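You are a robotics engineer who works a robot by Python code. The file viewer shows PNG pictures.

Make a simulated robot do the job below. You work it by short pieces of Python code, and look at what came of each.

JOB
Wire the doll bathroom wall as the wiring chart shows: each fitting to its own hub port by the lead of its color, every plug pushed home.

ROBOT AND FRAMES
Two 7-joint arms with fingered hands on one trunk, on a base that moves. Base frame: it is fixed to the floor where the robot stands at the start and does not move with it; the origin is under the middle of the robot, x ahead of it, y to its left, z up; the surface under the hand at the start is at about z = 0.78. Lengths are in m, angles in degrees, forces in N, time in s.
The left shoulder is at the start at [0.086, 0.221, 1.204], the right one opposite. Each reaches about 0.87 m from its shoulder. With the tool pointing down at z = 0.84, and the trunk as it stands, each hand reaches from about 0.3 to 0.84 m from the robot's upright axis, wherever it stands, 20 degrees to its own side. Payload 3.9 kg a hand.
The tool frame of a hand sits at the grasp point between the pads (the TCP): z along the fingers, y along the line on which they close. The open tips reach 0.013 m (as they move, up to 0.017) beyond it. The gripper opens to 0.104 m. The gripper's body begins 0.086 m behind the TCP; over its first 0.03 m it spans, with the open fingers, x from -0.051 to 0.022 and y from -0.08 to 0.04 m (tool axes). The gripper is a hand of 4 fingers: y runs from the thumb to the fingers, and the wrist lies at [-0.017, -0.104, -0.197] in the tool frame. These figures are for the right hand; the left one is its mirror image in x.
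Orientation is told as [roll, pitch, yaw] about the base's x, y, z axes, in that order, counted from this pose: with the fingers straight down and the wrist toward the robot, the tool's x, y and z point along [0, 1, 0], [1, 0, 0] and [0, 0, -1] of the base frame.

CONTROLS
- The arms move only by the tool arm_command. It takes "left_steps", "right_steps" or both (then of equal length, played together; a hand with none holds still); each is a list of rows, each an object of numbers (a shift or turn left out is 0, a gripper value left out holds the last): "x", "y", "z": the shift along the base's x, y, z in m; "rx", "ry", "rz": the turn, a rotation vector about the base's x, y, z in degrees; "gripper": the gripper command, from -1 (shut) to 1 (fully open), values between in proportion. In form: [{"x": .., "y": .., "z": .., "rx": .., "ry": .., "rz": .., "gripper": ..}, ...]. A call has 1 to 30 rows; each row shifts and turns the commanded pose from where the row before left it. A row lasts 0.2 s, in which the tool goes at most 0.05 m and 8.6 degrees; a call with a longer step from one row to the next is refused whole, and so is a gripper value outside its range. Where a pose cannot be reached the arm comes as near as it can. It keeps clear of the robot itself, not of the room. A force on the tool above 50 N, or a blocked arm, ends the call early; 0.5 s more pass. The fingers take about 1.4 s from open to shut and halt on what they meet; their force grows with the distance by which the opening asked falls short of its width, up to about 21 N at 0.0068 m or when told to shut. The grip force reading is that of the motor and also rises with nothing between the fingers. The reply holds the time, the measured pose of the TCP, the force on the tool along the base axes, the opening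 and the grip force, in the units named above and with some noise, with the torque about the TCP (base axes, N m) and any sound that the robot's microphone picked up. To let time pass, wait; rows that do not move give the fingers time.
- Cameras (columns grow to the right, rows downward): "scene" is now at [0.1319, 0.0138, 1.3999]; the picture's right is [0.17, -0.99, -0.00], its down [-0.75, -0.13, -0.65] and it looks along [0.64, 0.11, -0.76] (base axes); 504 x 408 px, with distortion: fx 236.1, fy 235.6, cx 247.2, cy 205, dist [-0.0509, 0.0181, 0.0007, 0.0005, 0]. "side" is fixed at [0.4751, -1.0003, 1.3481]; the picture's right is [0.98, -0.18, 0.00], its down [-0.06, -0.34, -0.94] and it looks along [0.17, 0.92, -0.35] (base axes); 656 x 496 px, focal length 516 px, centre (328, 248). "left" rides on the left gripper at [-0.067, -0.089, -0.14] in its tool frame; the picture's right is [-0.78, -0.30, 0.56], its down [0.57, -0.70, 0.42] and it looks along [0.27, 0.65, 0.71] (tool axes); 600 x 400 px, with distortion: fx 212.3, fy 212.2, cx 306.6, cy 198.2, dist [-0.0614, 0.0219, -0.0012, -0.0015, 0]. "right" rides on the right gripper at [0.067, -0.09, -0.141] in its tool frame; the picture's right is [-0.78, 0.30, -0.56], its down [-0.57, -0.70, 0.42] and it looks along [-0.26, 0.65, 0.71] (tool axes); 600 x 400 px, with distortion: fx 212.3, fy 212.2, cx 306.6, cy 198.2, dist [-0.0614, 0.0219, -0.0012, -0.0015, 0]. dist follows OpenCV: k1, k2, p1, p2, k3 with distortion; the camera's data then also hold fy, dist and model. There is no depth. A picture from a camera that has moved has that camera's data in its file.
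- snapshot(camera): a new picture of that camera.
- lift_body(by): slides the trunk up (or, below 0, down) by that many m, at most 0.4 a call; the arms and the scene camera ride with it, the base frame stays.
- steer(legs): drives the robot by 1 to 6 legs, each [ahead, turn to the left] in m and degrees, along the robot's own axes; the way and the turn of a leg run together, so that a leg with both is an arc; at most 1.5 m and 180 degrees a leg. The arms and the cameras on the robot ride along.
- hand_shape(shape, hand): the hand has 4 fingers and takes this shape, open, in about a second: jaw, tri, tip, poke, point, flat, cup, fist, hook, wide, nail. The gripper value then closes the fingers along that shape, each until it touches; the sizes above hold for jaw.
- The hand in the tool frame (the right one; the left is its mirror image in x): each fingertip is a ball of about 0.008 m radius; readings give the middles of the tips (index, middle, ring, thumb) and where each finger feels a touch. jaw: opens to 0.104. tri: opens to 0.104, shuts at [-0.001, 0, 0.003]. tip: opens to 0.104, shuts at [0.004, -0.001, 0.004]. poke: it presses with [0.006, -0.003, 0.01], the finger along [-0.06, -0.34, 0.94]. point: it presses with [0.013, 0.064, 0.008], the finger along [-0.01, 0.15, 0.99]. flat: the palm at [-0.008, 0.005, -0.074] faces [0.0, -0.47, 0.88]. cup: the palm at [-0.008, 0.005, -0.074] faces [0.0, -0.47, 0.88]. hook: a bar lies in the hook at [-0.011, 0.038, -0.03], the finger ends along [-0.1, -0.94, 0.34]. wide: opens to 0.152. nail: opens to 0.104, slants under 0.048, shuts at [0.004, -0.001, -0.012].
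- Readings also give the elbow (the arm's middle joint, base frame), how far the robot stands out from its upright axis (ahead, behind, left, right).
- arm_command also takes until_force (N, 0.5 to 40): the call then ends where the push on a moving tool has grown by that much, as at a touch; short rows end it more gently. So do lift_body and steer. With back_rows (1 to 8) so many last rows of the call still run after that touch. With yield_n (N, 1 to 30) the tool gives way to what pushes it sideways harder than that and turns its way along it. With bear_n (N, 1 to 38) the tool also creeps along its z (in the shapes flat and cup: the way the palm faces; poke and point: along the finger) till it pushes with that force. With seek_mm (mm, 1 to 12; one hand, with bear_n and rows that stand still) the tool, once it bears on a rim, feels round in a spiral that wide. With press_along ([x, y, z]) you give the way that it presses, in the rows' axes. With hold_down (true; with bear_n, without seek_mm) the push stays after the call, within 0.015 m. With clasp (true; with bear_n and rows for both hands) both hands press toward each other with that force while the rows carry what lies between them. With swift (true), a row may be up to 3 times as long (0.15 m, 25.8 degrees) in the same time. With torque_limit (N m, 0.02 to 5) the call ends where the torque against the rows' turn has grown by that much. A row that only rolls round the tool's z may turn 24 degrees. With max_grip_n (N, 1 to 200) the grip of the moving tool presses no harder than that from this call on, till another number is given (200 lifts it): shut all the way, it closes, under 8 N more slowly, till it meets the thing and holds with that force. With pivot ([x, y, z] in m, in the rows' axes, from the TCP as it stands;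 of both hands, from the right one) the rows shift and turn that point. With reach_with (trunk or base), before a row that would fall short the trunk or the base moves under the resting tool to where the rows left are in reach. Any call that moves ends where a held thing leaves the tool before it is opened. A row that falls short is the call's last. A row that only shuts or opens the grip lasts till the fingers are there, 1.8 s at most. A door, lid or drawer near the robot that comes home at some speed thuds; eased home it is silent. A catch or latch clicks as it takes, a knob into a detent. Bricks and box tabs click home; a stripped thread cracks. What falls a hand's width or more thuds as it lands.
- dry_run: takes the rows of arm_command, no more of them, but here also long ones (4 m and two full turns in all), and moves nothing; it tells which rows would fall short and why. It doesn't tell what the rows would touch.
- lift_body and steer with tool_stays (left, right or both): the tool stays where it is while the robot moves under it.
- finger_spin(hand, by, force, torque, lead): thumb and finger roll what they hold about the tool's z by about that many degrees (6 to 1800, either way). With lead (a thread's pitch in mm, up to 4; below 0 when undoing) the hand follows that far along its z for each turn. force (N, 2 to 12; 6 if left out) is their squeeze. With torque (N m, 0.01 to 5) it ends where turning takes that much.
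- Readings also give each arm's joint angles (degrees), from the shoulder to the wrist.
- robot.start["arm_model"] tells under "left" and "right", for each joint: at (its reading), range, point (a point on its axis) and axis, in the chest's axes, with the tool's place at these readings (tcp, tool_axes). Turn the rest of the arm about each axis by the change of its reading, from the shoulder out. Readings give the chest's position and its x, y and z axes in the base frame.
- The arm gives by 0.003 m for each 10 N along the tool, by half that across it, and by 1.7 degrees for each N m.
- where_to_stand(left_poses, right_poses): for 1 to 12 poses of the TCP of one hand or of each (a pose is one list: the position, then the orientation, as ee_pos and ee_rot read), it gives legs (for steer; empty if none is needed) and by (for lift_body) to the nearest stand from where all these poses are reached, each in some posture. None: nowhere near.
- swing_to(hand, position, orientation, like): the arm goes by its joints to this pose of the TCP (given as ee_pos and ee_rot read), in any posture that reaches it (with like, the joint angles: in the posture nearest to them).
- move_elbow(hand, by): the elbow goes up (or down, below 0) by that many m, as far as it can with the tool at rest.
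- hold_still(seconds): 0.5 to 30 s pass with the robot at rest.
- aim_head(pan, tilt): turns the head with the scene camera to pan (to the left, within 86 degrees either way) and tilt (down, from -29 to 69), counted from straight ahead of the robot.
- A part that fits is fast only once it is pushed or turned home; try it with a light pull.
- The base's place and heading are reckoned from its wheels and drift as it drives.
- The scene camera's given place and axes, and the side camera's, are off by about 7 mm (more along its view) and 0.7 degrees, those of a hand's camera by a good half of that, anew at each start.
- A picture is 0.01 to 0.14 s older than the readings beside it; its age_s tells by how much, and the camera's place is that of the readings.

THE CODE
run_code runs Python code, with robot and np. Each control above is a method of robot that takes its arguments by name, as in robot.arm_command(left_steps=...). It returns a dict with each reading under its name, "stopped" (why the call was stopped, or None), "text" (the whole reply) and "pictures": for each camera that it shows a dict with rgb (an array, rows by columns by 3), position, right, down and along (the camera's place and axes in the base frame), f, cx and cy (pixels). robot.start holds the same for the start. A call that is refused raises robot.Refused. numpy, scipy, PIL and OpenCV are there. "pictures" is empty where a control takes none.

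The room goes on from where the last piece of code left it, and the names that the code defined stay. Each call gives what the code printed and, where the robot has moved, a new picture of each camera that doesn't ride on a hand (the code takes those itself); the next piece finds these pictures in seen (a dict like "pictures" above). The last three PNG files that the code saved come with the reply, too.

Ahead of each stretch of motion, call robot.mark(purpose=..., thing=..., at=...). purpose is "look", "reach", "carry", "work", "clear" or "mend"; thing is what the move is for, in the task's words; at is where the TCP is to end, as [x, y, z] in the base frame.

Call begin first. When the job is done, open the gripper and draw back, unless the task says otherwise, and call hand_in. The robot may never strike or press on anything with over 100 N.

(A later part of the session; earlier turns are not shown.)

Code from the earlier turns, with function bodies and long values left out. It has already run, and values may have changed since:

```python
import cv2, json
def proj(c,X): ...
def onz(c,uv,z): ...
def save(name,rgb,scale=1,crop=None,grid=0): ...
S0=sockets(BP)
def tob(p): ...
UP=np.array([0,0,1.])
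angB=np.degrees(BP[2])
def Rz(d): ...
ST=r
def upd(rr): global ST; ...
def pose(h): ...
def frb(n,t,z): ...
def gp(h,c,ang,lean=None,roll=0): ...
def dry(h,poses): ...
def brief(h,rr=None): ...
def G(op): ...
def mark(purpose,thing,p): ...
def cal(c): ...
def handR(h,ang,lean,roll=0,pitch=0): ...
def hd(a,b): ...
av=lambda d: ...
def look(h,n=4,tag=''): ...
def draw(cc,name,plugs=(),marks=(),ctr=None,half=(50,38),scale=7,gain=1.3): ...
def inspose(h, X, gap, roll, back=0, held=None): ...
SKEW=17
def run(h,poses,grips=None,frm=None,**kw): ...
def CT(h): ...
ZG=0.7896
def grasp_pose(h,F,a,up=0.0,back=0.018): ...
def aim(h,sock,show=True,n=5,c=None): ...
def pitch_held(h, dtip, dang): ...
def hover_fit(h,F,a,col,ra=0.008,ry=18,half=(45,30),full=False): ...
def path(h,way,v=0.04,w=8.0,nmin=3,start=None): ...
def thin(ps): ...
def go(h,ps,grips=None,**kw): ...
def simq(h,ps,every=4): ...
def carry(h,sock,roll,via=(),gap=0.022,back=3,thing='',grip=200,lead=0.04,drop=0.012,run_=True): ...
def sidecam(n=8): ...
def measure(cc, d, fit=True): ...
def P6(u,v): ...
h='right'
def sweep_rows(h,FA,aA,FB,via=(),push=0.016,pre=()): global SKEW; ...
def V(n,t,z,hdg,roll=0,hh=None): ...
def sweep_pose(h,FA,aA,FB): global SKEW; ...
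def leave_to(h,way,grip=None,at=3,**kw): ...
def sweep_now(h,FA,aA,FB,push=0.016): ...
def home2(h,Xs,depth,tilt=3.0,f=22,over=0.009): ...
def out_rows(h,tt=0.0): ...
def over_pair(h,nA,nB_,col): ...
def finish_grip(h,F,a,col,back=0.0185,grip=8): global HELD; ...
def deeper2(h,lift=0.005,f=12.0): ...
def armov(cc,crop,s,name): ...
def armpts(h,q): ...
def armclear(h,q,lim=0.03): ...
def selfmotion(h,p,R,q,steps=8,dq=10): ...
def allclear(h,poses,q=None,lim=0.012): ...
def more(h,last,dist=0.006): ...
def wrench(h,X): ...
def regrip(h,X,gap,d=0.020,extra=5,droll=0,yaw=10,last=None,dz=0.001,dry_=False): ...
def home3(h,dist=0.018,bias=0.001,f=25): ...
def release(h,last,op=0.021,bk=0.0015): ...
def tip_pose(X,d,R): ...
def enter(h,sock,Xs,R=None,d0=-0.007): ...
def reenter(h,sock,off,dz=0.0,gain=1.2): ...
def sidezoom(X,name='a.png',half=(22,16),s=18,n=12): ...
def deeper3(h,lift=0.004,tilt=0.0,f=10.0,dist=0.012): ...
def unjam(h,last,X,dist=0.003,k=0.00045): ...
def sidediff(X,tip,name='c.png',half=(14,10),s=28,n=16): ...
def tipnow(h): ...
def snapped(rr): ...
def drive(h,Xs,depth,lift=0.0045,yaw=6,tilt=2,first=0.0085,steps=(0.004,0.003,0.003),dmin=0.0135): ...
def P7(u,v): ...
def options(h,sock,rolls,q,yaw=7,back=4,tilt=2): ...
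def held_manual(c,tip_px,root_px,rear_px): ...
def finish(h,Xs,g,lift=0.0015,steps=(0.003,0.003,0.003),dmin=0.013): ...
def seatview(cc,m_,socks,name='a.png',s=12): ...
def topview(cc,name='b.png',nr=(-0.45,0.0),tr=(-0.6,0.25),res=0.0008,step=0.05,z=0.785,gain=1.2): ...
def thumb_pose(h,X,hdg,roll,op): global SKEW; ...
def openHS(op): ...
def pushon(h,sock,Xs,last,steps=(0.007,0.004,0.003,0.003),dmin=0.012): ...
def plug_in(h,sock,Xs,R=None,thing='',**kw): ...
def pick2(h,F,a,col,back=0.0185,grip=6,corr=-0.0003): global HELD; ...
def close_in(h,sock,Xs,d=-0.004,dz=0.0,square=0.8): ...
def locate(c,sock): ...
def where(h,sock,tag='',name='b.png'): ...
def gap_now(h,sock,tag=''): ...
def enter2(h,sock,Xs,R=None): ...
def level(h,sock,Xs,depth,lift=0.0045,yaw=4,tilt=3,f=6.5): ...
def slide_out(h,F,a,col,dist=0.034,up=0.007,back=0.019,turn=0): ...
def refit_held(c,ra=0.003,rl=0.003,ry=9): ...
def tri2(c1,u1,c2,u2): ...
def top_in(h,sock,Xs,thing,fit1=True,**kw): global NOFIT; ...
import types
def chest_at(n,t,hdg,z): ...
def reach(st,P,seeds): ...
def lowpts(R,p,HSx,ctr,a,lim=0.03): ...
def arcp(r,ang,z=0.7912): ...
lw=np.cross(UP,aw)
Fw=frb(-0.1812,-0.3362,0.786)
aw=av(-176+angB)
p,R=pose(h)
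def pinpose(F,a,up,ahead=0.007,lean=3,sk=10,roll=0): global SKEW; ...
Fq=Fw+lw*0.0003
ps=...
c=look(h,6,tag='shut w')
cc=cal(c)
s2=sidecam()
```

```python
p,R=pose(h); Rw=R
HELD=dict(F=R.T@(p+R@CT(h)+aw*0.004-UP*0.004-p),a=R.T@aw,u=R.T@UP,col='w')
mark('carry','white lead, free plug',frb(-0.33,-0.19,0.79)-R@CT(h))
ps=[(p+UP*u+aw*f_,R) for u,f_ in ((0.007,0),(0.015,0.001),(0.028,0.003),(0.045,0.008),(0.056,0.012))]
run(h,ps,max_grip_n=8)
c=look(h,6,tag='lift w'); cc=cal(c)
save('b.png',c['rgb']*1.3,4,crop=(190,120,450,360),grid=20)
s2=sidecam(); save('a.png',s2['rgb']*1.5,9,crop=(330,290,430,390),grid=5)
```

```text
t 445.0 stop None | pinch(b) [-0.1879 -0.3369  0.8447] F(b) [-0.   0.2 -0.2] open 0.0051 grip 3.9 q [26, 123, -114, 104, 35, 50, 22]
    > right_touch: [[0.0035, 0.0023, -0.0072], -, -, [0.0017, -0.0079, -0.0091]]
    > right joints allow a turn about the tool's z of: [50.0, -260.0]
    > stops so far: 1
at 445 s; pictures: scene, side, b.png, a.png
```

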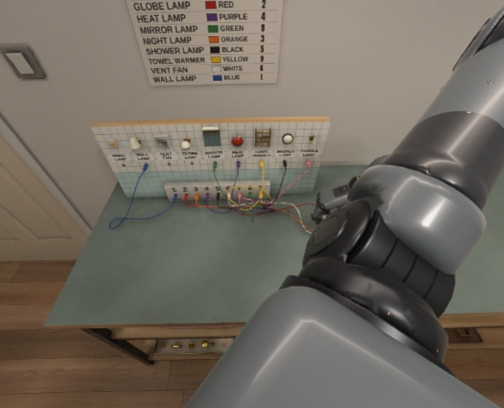

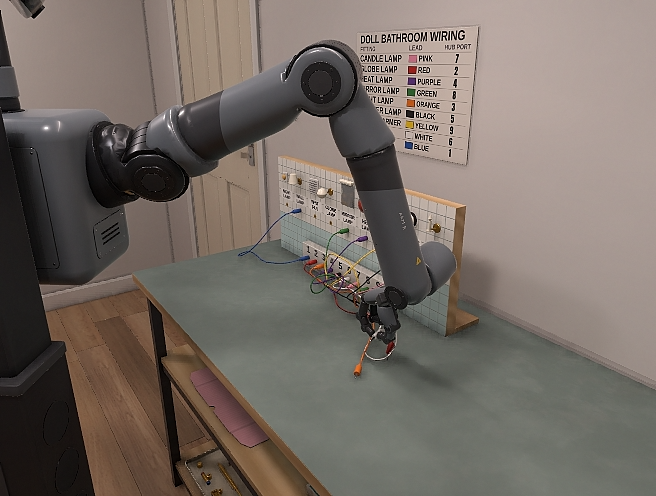

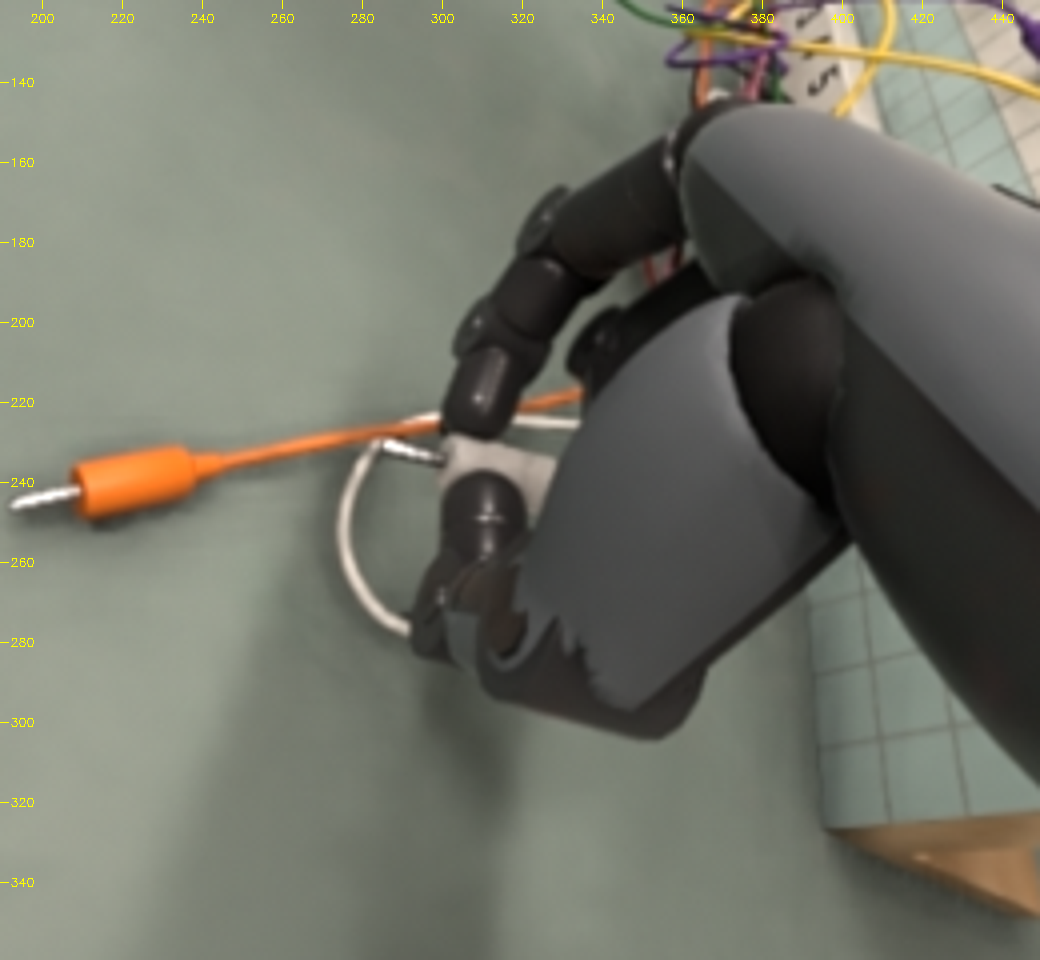

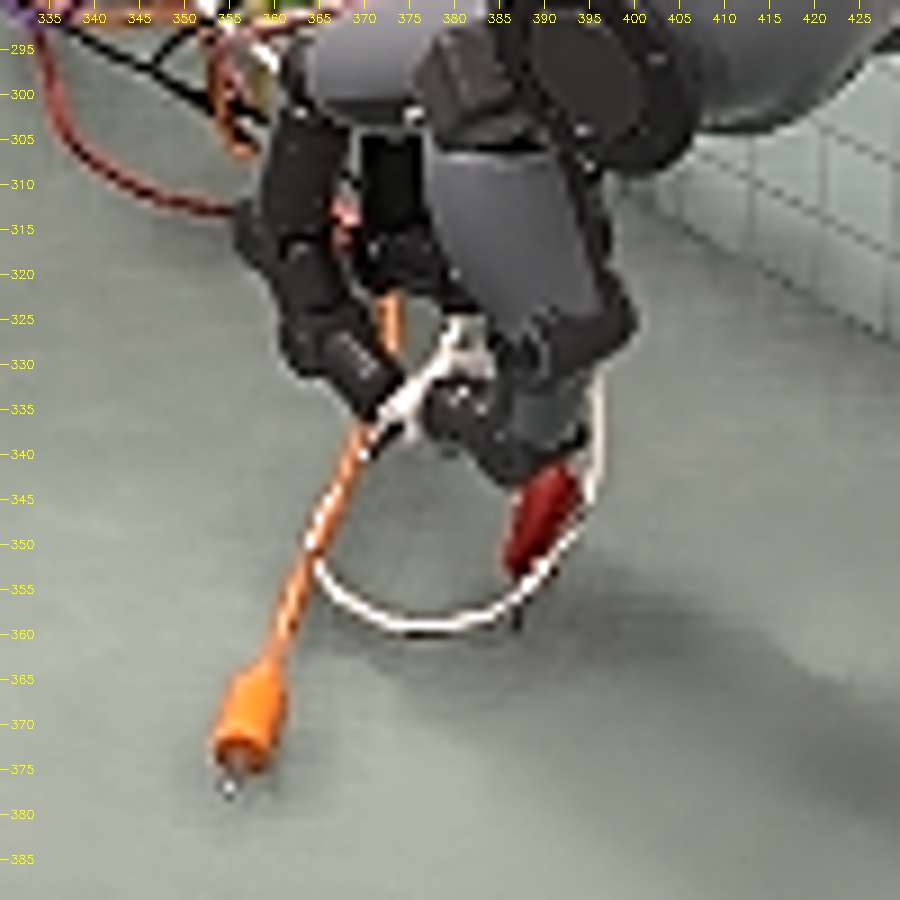

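```python
def Wp(n,t,z,dy=0): 
    R_=Rz(dy)@Rw; return (frb(n,t,z)-R_@CT(h),R_)
ps=path(h,[Wp(-0.205,-0.345,0.885),Wp(-0.235,-0.325,0.935)],v=0.03)
print(len(ps),allclear(h,ps))
go(h,ps)
c=look(h,6,tag='lift w2'); cc=cal(c)
save('b.png',c['rgb']*1.3,3,crop=(150,100,500,400),grid=20)
s2=sidecam(); save('a.png',s2['rgb']*1.5,7,crop=(300,250,430,390),grid=10)
```

```text
5 {}
t 446.7 stop None | pinch(b) [-0.2357 -0.3255  0.9373] F(b) [ 0.1 -0.7  0.4] open 0.004 grip 7.3 q [22, 143, -109, 121, 26, 51, 27]
    > right_touch: [[0.0036, 0.0037, -0.0063], -, -, [0.0029, -0.0076, -0.0077]]
    > right joints allow a turn about the tool's z of: [20.0, -210.0]
    > stops so far: 1
at 447 s; pictures: scene, side, b.png, a.png
```

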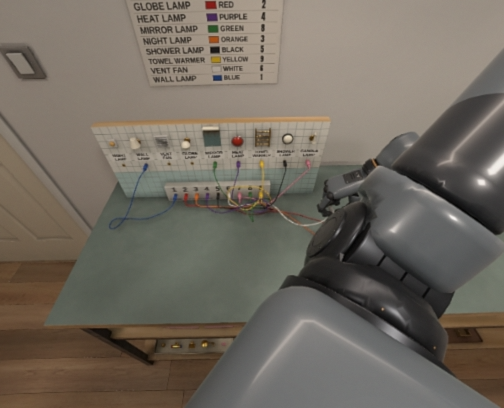

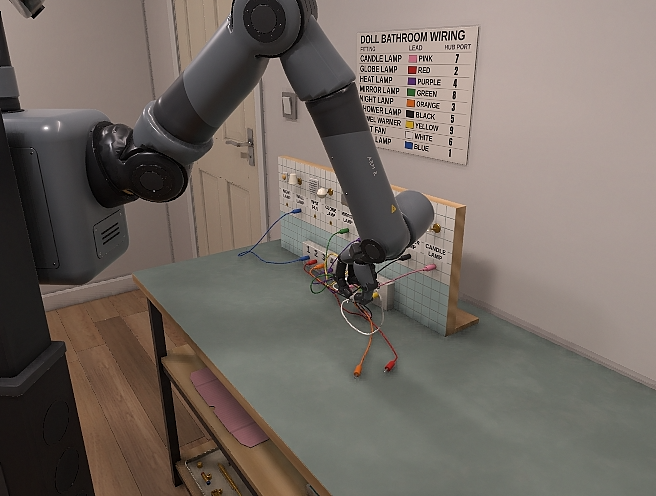

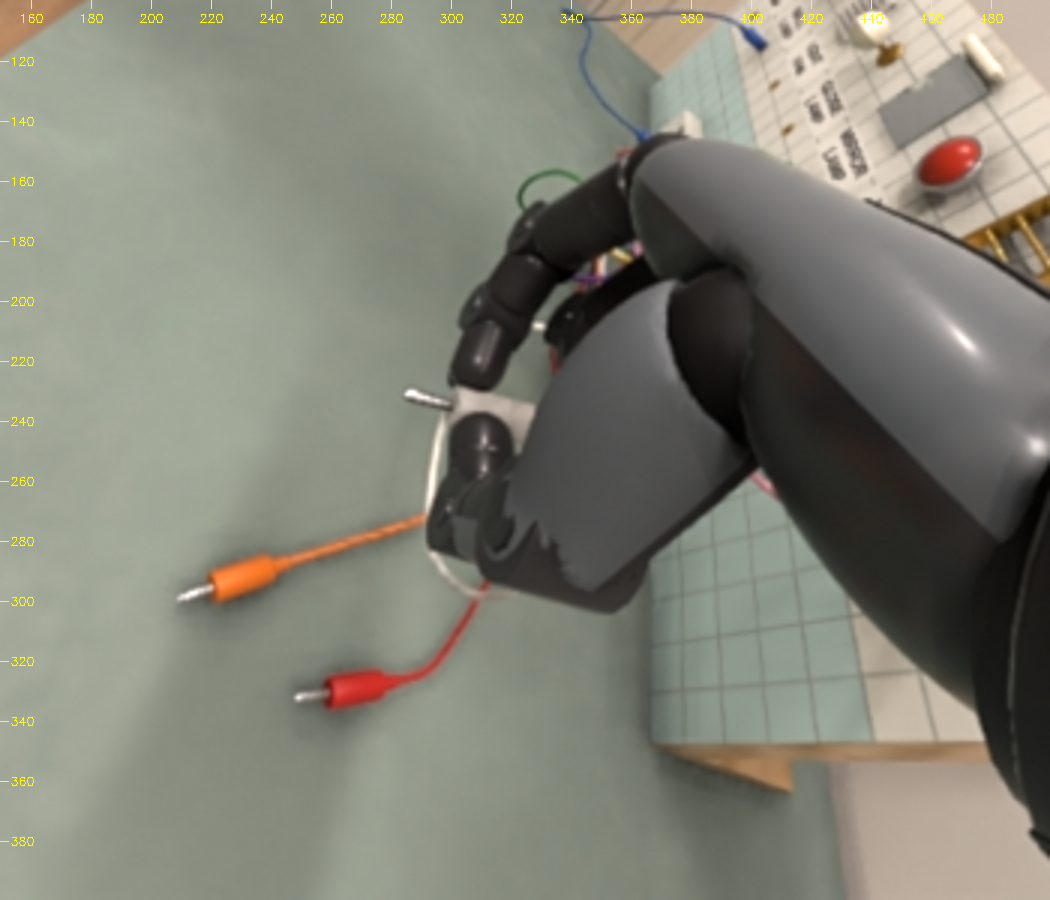

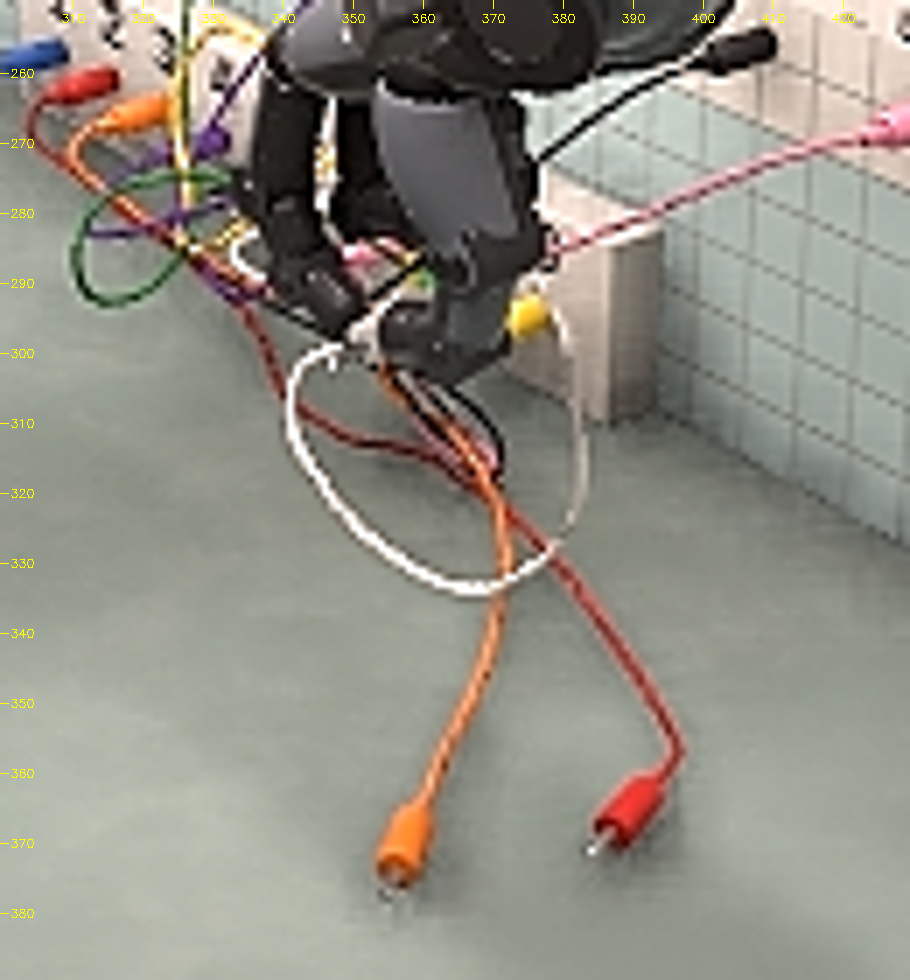

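```python
tgt=V(-0.315,0.0,ZG+0.0015,-172)
way=[(lambda P:(P[0],P[1]))(gp(h,frb(-0.29,-0.19,0.905),-168+angB,lean=12)),V(-0.31,-0.05,0.835,-170),V(-0.315,-0.003,ZG+0.008,-172),tgt]
ps=path(h,way,v=0.04); print(len(ps),allclear(h,ps)); simq(h,ps,3); t=dry(h,thin(ps)); print(t[:300])
```

```text
11 {'table': (2, 'rPIP')}
2 [16, 144, -94, 134, 24, 36, 40] 0.0 el [-0.4  -0.37  1.41] wr [-0.24 -0.34  1.1 ]
5 [10, 128, -74, 133, 12, 23, 68] 0.0 el [-0.34 -0.37  1.35] wr [-0.23 -0.22  1.06]
8 [4, 97, -53, 113, -43, 24, 129] 0.0 el [-0.29 -0.38  1.21] wr [-0.23 -0.12  0.99]
10 [16, 90, -64, 107, -50, 22, 136] 0.0 el [-0.28 -0.36  1.18] wr [-0.24 -0.09  0.96]
every row is in reach
right fingertips at the last pose, as now bent (base frame): [[0.47, 0.107, 0.788], [0.505, 0.11, 0.825], [0.525, 0.114, 0.824], [0.484, 0.089, 0.79]]
at 447 s; pictures: scene, side
```

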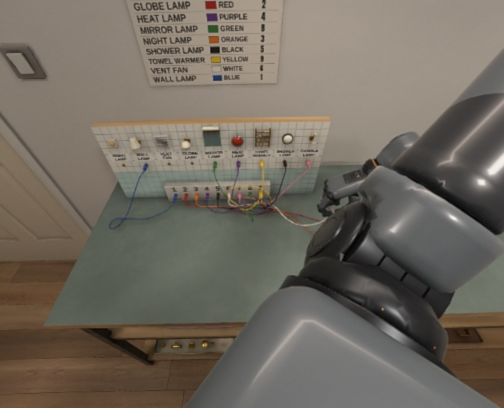

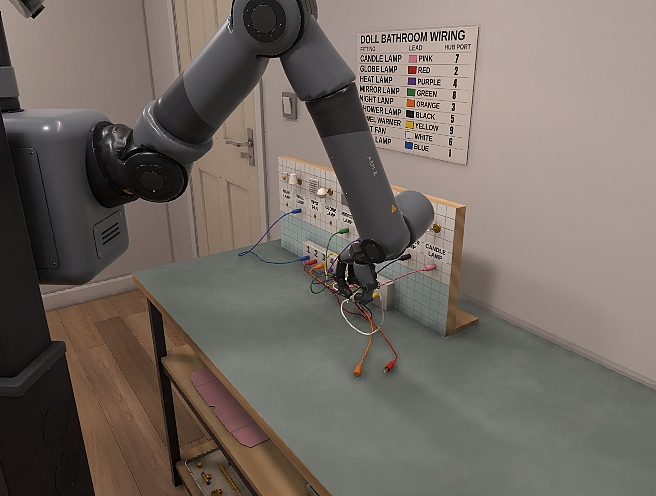

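```python
tgt=V(-0.315,-0.03,ZG+0.0012,-166)
way=[gp(h,frb(-0.285,-0.2,0.905),-164+angB,lean=13),V(-0.308,-0.075,0.835,-164),V(-0.315,-0.033,ZG+0.008,-166),tgt]
ps=path(h,way,v=0.04)
ps2=path(h,[V(-0.30,-0.02,0.84,-140),V(-0.24,0.06,0.92,-70),V(-0.12,0.145,0.935,-5,6),V(-0.05,0.152,0.933,0,8)],start=ps[-1])
simq(h,ps+ps2,4)
mark('carry','white lead, free plug',tgt[0])
go(h,ps)
c=look(h,4,tag='set w'); cc=cal(c)
save('b.png',c['rgb']*1.3,6,crop=(230,170,400,300),grid=20)
s2=sidecam(); save('a.png',s2['rgb']*1.5,5,crop=(220,220,430,390),grid=10)
```

```text
3 [13, 139, -87, 132, 17, 35, 49] 0.0 el [-0.38 -0.37  1.4 ] wr [-0.23 -0.3   1.09]
7 [-2, 109, -54, 118, -20, 27, 101] 0.0 el [-0.3  -0.38  1.27] wr [-0.22 -0.17  1.01]
11 [14, 92, -62, 107, -44, 30, 122] 0.0 el [-0.28 -0.37  1.19] wr [-0.22 -0.11  0.97]
15 [31, 87, -63, 98, -53, 60, 112] 0.0 el [-0.26 -0.33  1.18] wr [-0.17 -0.03  1.03]
19 [49, 75, -69, 85, -60, 85, 97] 0.0 el [-0.24 -0.25  1.17] wr [-0.16  0.07  1.07]
23 [68, 63, -83, 72, -64, 100, 74] 0.0 el [-0.23 -0.16  1.19] wr [-0.17  0.16  1.09]
27 [82, 54, -99, 64, -70, 102, 46] 0.0 el [-0.25 -0.1   1.22] wr [-0.19  0.21  1.11]
31 [88, 49, -105, 57, -81, 97, 14] 0.0 el [-0.26 -0.08  1.24] wr [-0.18  0.23  1.12]
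34 [85, 44, -103, 38, -85, 93, -6] 0.0 el [-0.27 -0.06  1.22] wr [-0.11  0.23  1.12]
t 449.7 stop None | pinch(b) [-0.3151 -0.0294  0.7897] F(b) [ 0.1 -1.2  5.2] open 0.0052 grip 7.4 q [10, 92, -61, 107, -43, 26, 122]
    > right_touch: [[0.0057, 0.0021, -0.0072], -, -, [0.0025, -0.0079, -0.0086]]
    > right joints allow a turn about the tool's z of: [10.0, -320.0]
    > stops so far: 1
at 450 s; pictures: scene, side, b.png, a.png
```

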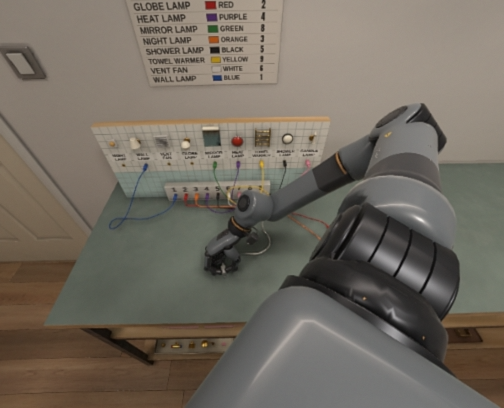

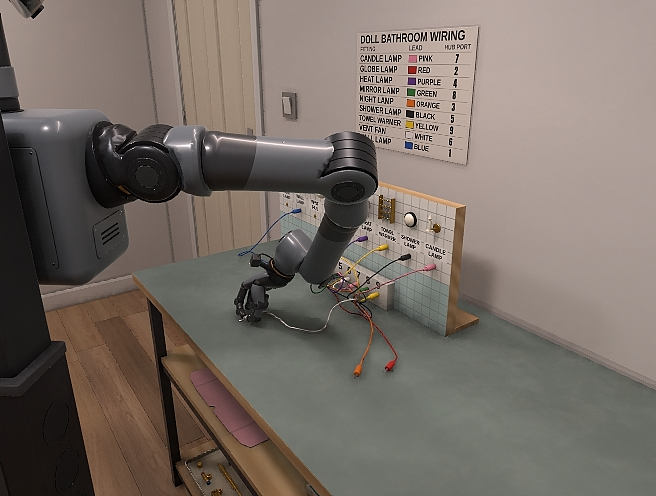

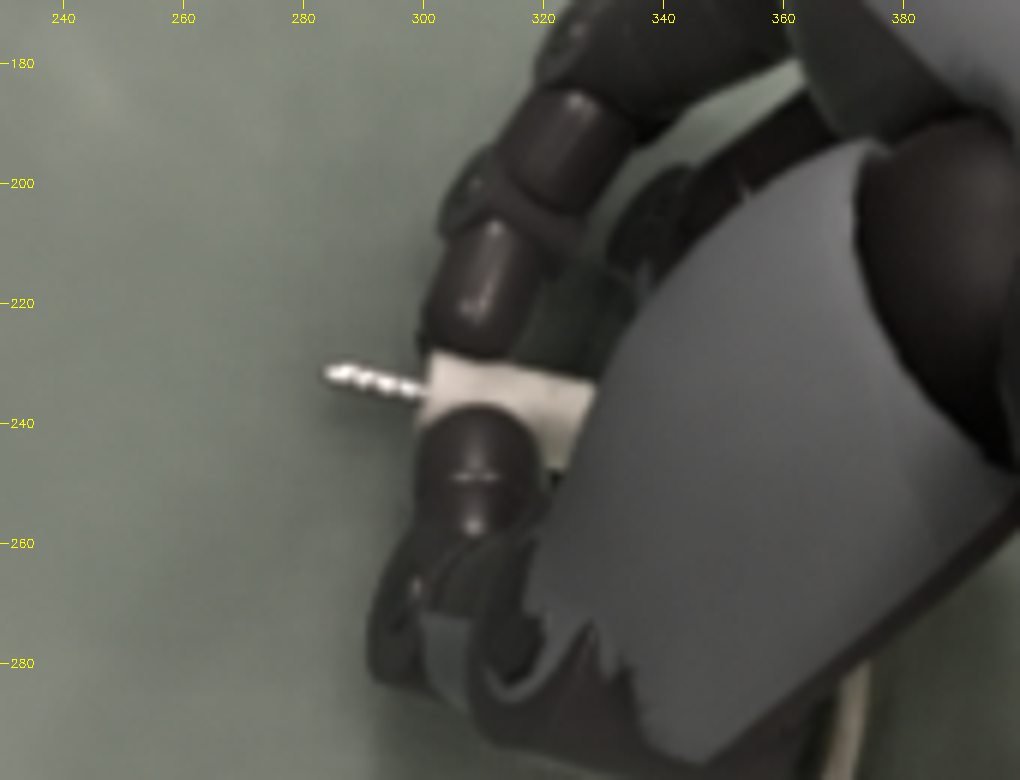

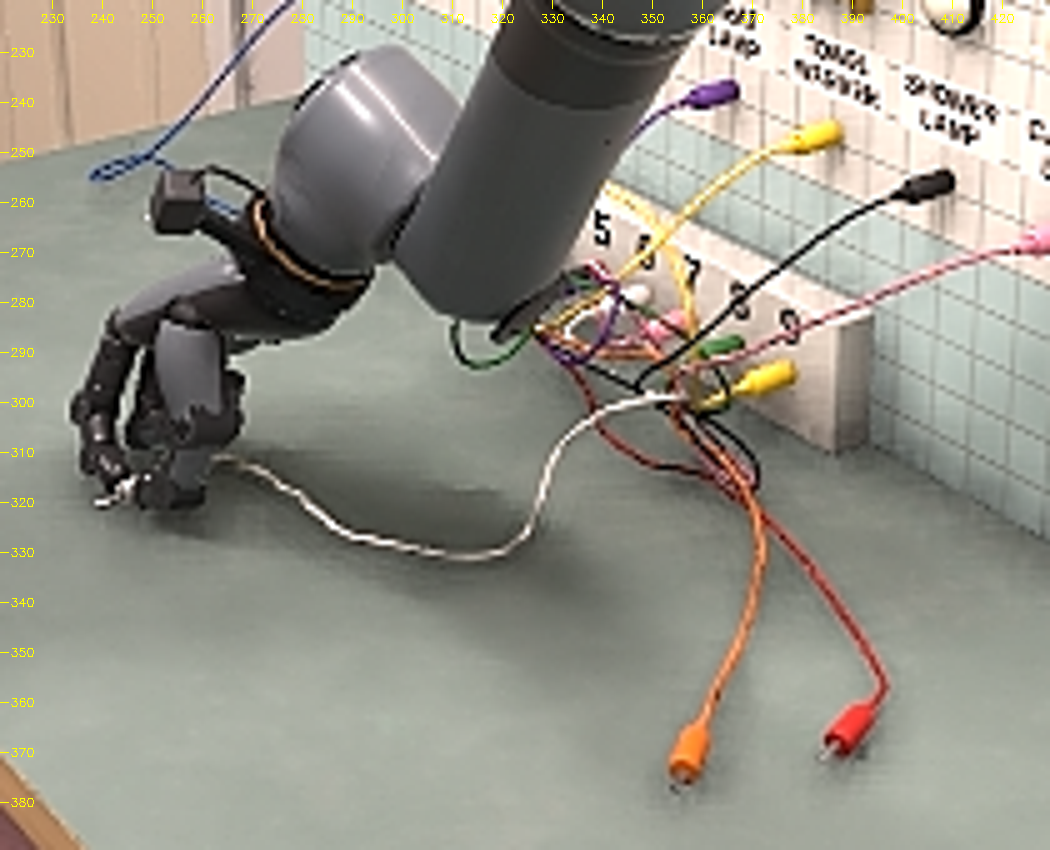

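```python
p,R=pose(h); pc=p+R@CT(h); a0=av(-160+angB)
mark('reach','white lead, free plug',p-a0*0.011)
g=V(-0.315,-0.03,ZG+0.002,-166)
run(h,[(p+UP*0.0012,R),(p+UP*0.0018,R),(p+UP*0.002-a0*0.005,R),(p+UP*0.002-a0*0.011,R)],[None,G(0.02),None,None])
c,F_,a_=hover_fit(h,pc+a0*0.006,a0,'w',ra=0.006,ry=20)
p,R=pose(h); print('pinch behind the face',((F_-(p+R@CT(h)))@a_*1e3).round(1))
```

```text
t 451.7 stop None | pinch(b) [-0.3031 -0.0269  0.7916] F(b) [ 0.8 -0.7 -1. ] open 0.02 grip 0.0 q [11, 91, -60, 105, -42, 28, 122]
    > right joints allow a turn about the tool's z of: [10.0, -320.0]
    > stops so far: 1
plug fit 0.52 [ -3.   -3.1 -11.3] face(b) [-0.319  -0.0275  0.786 ] heading(b) -171.3
pinch behind the face 15.8
at 452 s; pictures: scene, side, b.png
```

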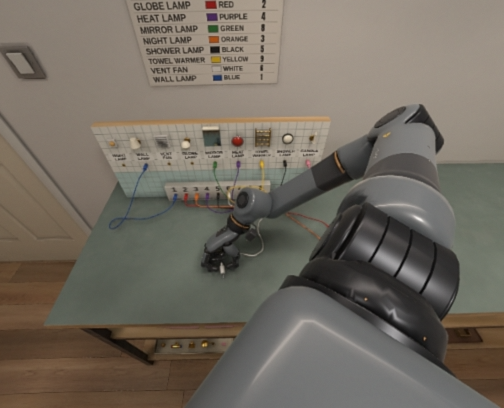

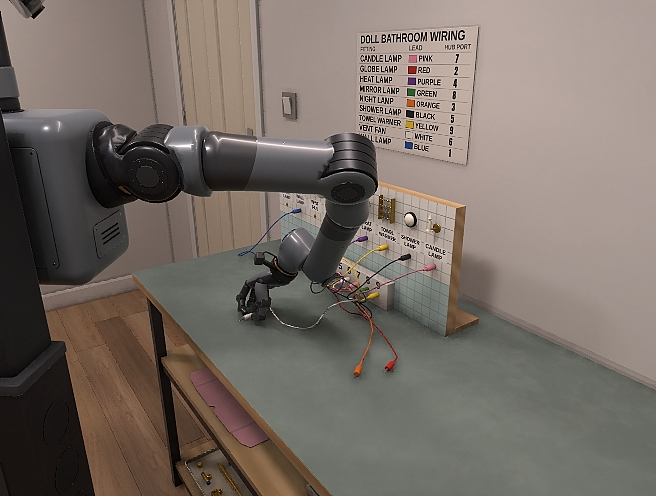

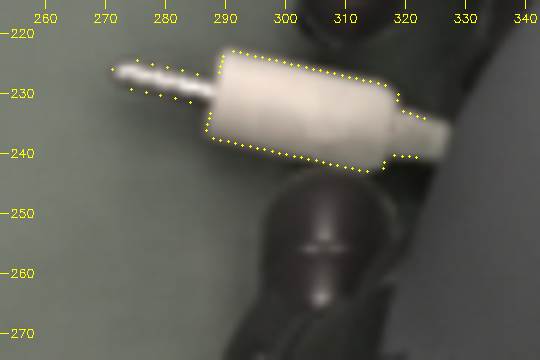

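```python
def shut_on(h,F,a,col,back=0.018,grip=6,corr=-0.0003):
    global HELD
    upd(robot.arm_command(**{h+'_steps':[{},{},{}]},bear_n=3,press_along=[0,0,-1])); print('down z',round((pose(h)[0]+pose(h)[1]@CT(h))[2],4),ST.get(h+'_touch'))
    upd(robot.arm_command(**{h+'_steps':[dict(gripper=-1)]},bear_n=3,press_along=[0,0,-1],max_grip_n=grip))
    if ST[h+'_grip_force']<2.5: upd(robot.arm_command(**{h+'_steps':[dict(gripper=-1),{}]},max_grip_n=8))
    brief(h)
    p,R=pose(h); cz=(p+R@CT(h)); F0=cz+a*back-UP*0.0042
    HELD=dict(F=R.T@(F0-p),a=R.T@a,u=R.T@UP,col=col)
    c=look(h,tag='shut'); F_,a_=refit_held(c,0.004,0.003,12)
    draw(cal(c),'b.png',[(F_,a_,True)],ctr=(298,238) if h=='right' else (315,238),half=(45,25),scale=7)
    pitch_held(h,corr,0)
    return c,F_,a_
g=grasp_pose(h,F_,a_,0.0012,0.0182)
run(h,[(g[0]+UP*0.0005,g[1]),g])
c,F_,a_=shut_on(h,F_,a_,'w',0.0182)
print(HELD)
options(h,'F2',(2,5,8,11),np.array([85,44,-103,38,-85,93,-6.]),tilt=2,yaw=3,back=5)
```

```text
t 452.2 stop None | pinch(b) [-0.301  -0.0235  0.7905] F(b) [0.2 0.1 0.3] open 0.02 grip 0.1 q [11, 92, -61, 107, -43, 23, 126]
    > right joints allow a turn about the tool's z of: [10.0, -320.0]
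    > stops so far: 1
down z 0.7891 [[0.0036, 0.0193, -0.0051], None, None, None]
t 454.3 stop None | pinch(b) [-0.3012 -0.024   0.7894] F(b) [ 0.3 -0.6  0.4] open 0.0086 grip 6.0 q [11, 92, -61, 107, -43, 23, 126]
    > right_touch: [[0.0059, 0.0032, -0.012], -, -, [0.0001, -0.0074, -0.0097]]
    > right joints allow a turn about the tool's z of: [10.0, -320.0]
    > stops so far: 1
held fit 0.47 [ 0.41 -0.35  0.82] F [ 0.0192 -0.007  -0.0015] a [ 0.88  -0.281  0.384] tip px [266.4 229.5]
{'F': array([ 0.01927252, -0.00709701, -0.00173736]), 'a': array([ 0.87959818, -0.2812979 ,  0.38363854]), 'u': array([ 0.36548078, -0.11662925, -0.92348331]), 'col': 'w'}
2 {'board': (8, 'cam')} 
    push {'board': (1, 'tIP')}
5 {'board': (11, 'cam')} 
    push {'board': (1, 'tIP')}
8 {} 
    push {'board': (1, 'tIP')}
11 {} 
    push {'board': (1, 'tIP')}
at 454 s; pictures: scene, side, b.png
```

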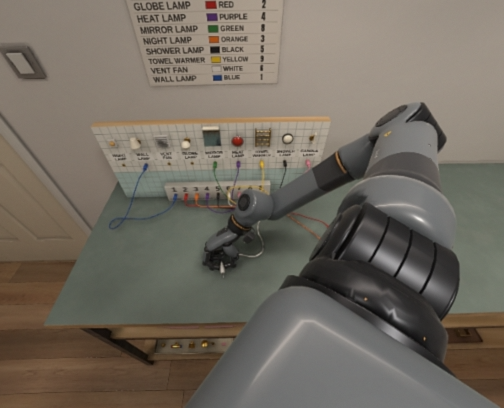

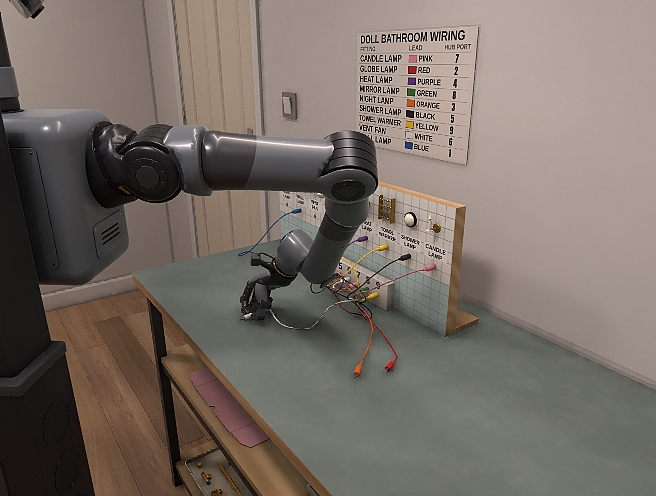

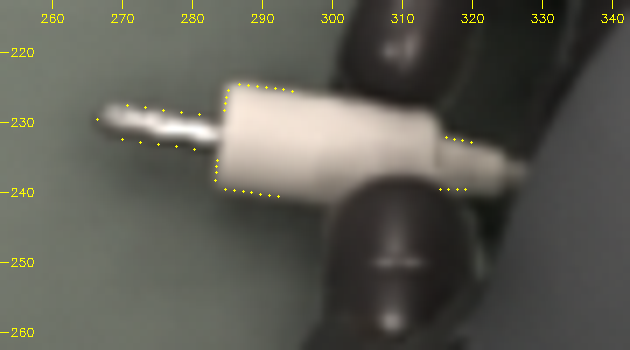

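```python
via=[V(-0.28,-0.025,0.86,-145),V(-0.24,-0.005,0.935,-80),V(-0.19,0.06,0.945,-25,5)]
ps=carry(h,'F2',9,via,gap=0.034,back=5,thing='white lead to the vent fan',grip=10,lead=0.035,run_=False)
print(allclear(h,ps[3:])); simq(h,ps+[inspose(h,S0['F2'],-0.004,9,5)],4)
print(dry(h,thin(ps+[inspose(h,S0['F2'],-0.008,9,5)]))[:200])
```

```text
27 path {} | in {'board': (13, 'tIP')}
every row is in reach
right fingertips at the last pose, as now bent (base frame): [[0.66, 0.33, 0.927], [0.628, 0.33, 0.954], [0.607, 0.329, 0.955], [0.649, 0.351, 0.931]]
{}
3 [20, 97, -64, 107, -41, 36, 121] 0.0 el [-0.28 -0.36  1.21] wr [-0.2  -0.1   1.01]
7 [34, 90, -63, 96, -50, 66, 108] 0.0 el [-0.26 -0.33  1.2 ] wr [-0.15 -0.04  1.06]
11 [49, 82, -68, 88, -58, 89, 93] 0.0 el [-0.24 -0.28  1.19] wr [-0.14  0.04  1.1 ]
15 [66, 74, -82, 83, -66, 100, 71] 0.0 el [-0.23 -0.22  1.21] wr [-0.16  0.11  1.11]
19 [81, 67, -96, 82, -75, 101, 47] 0.0 el [-0.24 -0.17  1.24] wr [-0.2   0.15  1.12]
23 [88, 55, -103, 67, -87, 94, 17] 0.0 el [-0.25 -0.1   1.25] wr [-0.19  0.21  1.12]
27 [83, 42, -101, 31, -90, 90, -9] 0.0 el [-0.27 -0.05  1.21] wr [-0.09  0.23  1.11]
every row is in reach
right fingertips at the last pose, as now bent (base frame): [[0.698, 0.348, 0.929], [0.666, 0.347, 0.956], [0.645, 0.346, 0.957], [0.687, 0.368, 0.933]]
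at 454 s; pictures: scene, side
```

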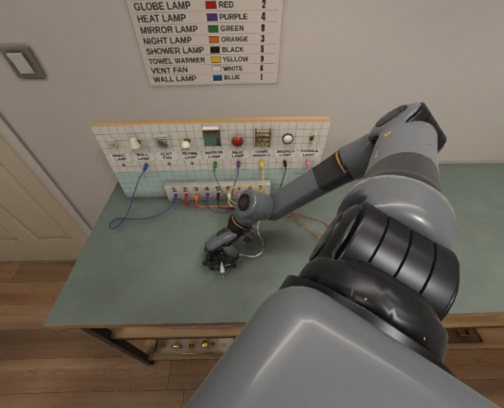

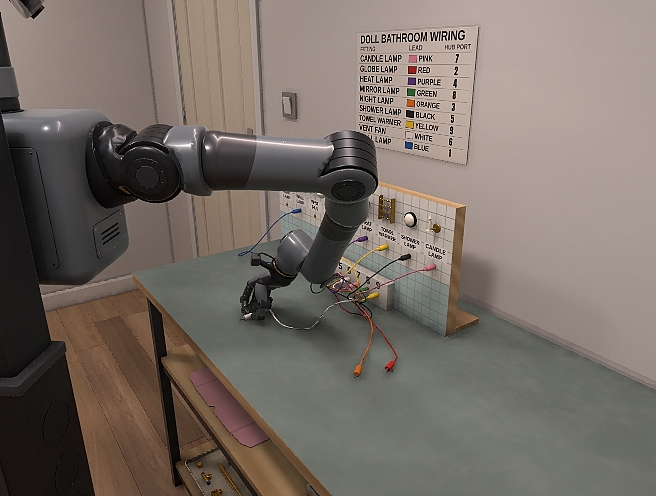

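```python
tg=carry(h,'F2',9,via,gap=0.034,back=5,thing='white lead to the vent fan',grip=10,lead=0.035)
c,Xs=aim(h,'F2'); save('a.png',c['rgb']*1.2,2,grid=50); print(tob(Xs))
```

```text
27 path {} | in {'board': (13, 'tIP')}
t 460.2 stop None | pinch(b) [-0.0525  0.1494  0.9278] F(b) [-0.3 -0.3  0.3] open 0.0047 grip 4.1 q [78, 48, -86, 46, -102, 95, 0]
    > right_touch: [[0.0047, 0.0026, -0.0094], -, -, [0.0027, -0.0076, -0.0104]]
    > right joints allow a turn about the tool's z of: [160.0, -140.0]
    > stops so far: 1
held fit 0.31 [0.35 2.47 5.78] F [ 0.0188 -0.0095 -0.0016] a [ 0.844 -0.376  0.382] tip px [265.3 234.1]
Traceback (most recent call last):
  File "code224", line 3, in <module>
    c,Xs=aim(h,'F2'); save('a.png',c['rgb']*1.2,2,grid=50); print(tob(Xs))
         ~~~^^^^^^^^
  File "code54", line 68, in aim
    m_,c2=localize(c); Xs=m_(S0[sock])
          ~~~~~~~~^^^
  File "code54", line 45, in localize
    ps=PS*1.5 if ps is None else ps; c2=cc; d0=np.zeros(6)
       ~~^~~~
TypeError: unsupported operand type(s) for *: 'dict' and 'float'
at 460 s; pictures: scene, side
```

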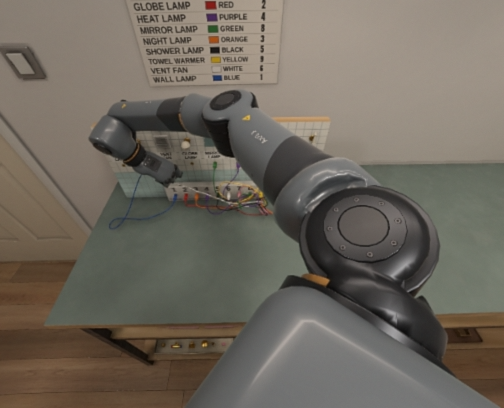

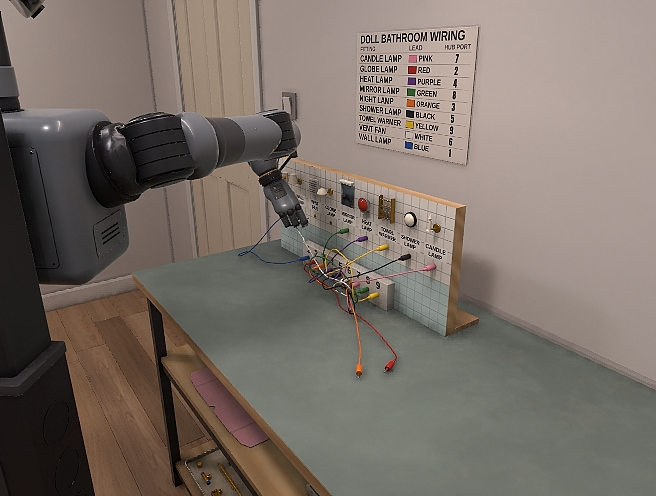

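```python
import linecache,re
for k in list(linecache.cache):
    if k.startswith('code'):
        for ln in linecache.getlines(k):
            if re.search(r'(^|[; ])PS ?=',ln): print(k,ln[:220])
mine={'PS','Rw','Cc','Fw','aw','lw','hv','P','seeds','reach','Xg','a0','F0_','s2','Fq','Tw','tgt','hov','hovT','q_now','chest_at','lowpts','Wp','arcp','pinpose','via','way','st','e','w','g','s','t','X','x','p','R','pc'}
import dis
def globs(code):
    out={i.argval for i in dis.get_instructions(code) if i.opname=='LOAD_GLOBAL'}
    for k in code.co_consts:
        if hasattr(k,'co_code'): out|=globs(k)
    return out
for k,v in list(globals().items()):
    if isinstance(v,types.FunctionType) and v.__code__.co_filename.startswith('code'):
        u=globs(v.__code__)&mine
        if u: print(k,u)
```

```text
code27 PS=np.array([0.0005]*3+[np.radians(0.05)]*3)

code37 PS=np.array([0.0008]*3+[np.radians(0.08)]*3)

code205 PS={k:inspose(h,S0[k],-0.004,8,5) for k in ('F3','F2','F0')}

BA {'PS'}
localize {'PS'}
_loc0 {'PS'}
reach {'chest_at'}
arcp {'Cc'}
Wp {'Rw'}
at 460 s; pictures: none, as the robot has not moved
```

```python
PS=np.array([0.0008]*3+[np.radians(0.08)]*3)
c,Xs=aim(h,'F2'); save('a.png',c['rgb']*1.2,2,grid=50); print(tob(Xs))
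s2=sidecam(); save('c.png',s2['rgb']*1.3,6,crop=(260,190,420,340),grid=10)
```

```text
held fit 0.31 [0.   0.02 0.03] F [ 0.0188 -0.0096 -0.0016] a [ 0.844 -0.376  0.382] tip px [265.3 234.1]
loc [] lines 60 inl 60 shift(b) [ 1.13 -0.35  0.43] rot [-0.1  0.1  0. ] res 
tip - socket [-18.72   1.73  -1.41] axis [6.9 5.6] ring off (np.float64(-0.03), np.float64(0.23))
[-7.98678373e-04  1.52249726e-01  9.28585155e-01]
at 460 s; pictures: b.png, a.png, c.png
```

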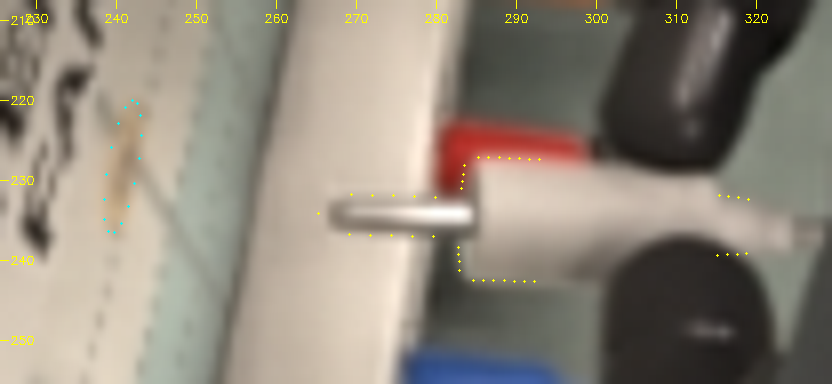

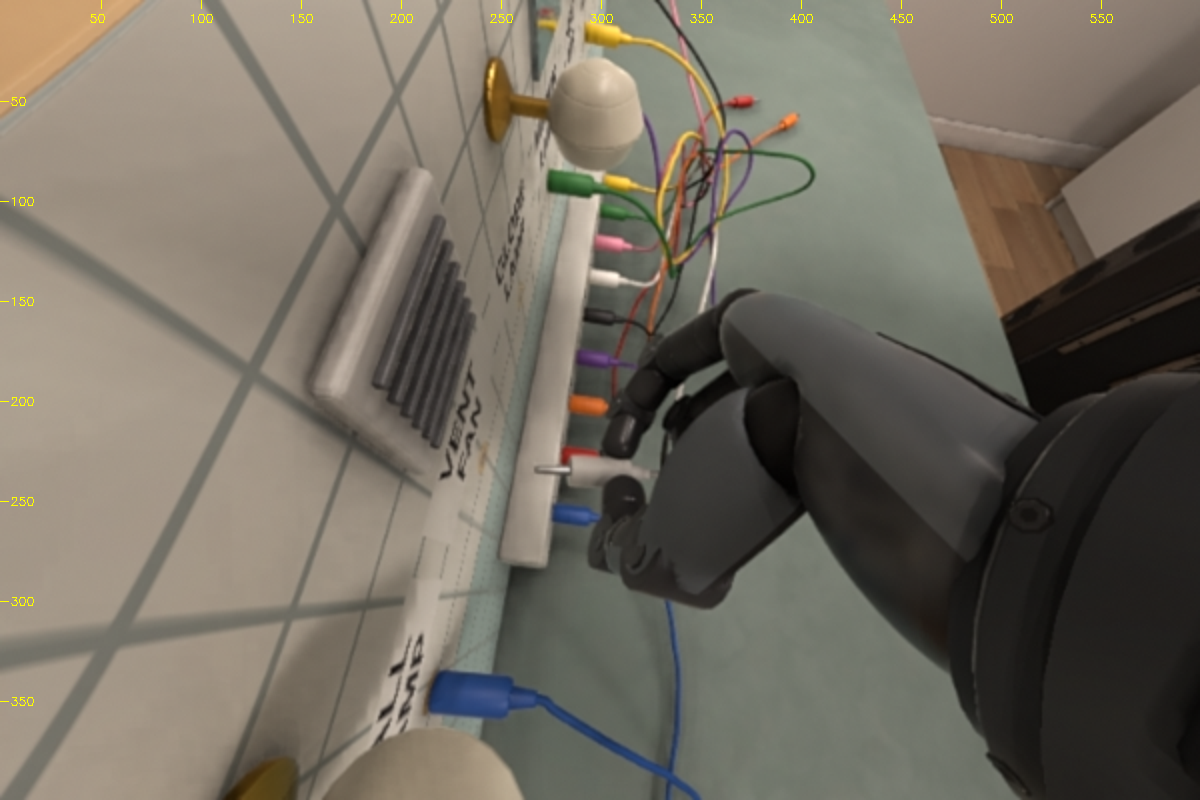

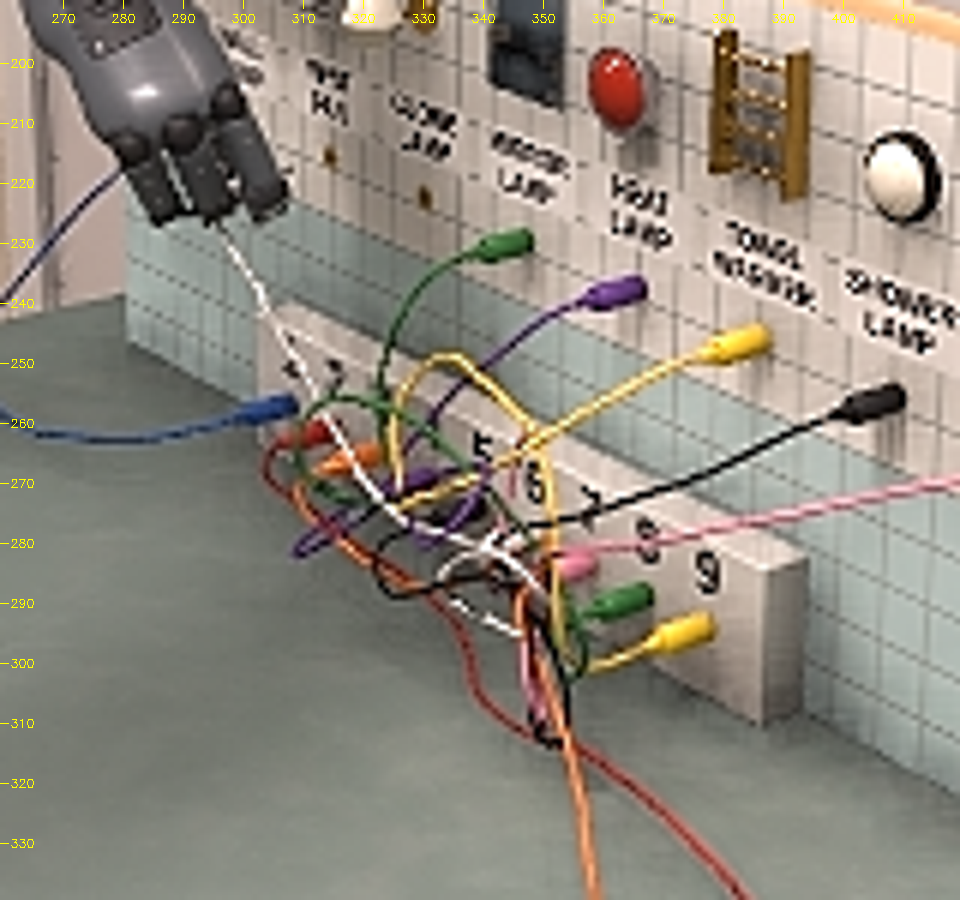

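```python
s2=sidecam(16); T,_=tipnow(h)[:2]
a=save(None,s2['rgb']*1.2,20,crop=(290,200,330,232),grid=5)
for X,colr in ((Xs,(0,255,255)),(T,(255,255,0))):
    u,v=proj(s2,X)[0]; cv2.circle(a,(int((u-290+.5)*20),int((v-200+.5)*20)),3,colr,-1)
save('a.png',a)
save('b.png',c['rgb']*1.2,14,crop=(258,215,330,255),grid=5)
```

```text
at 460 s; pictures: a.png, b.png
```

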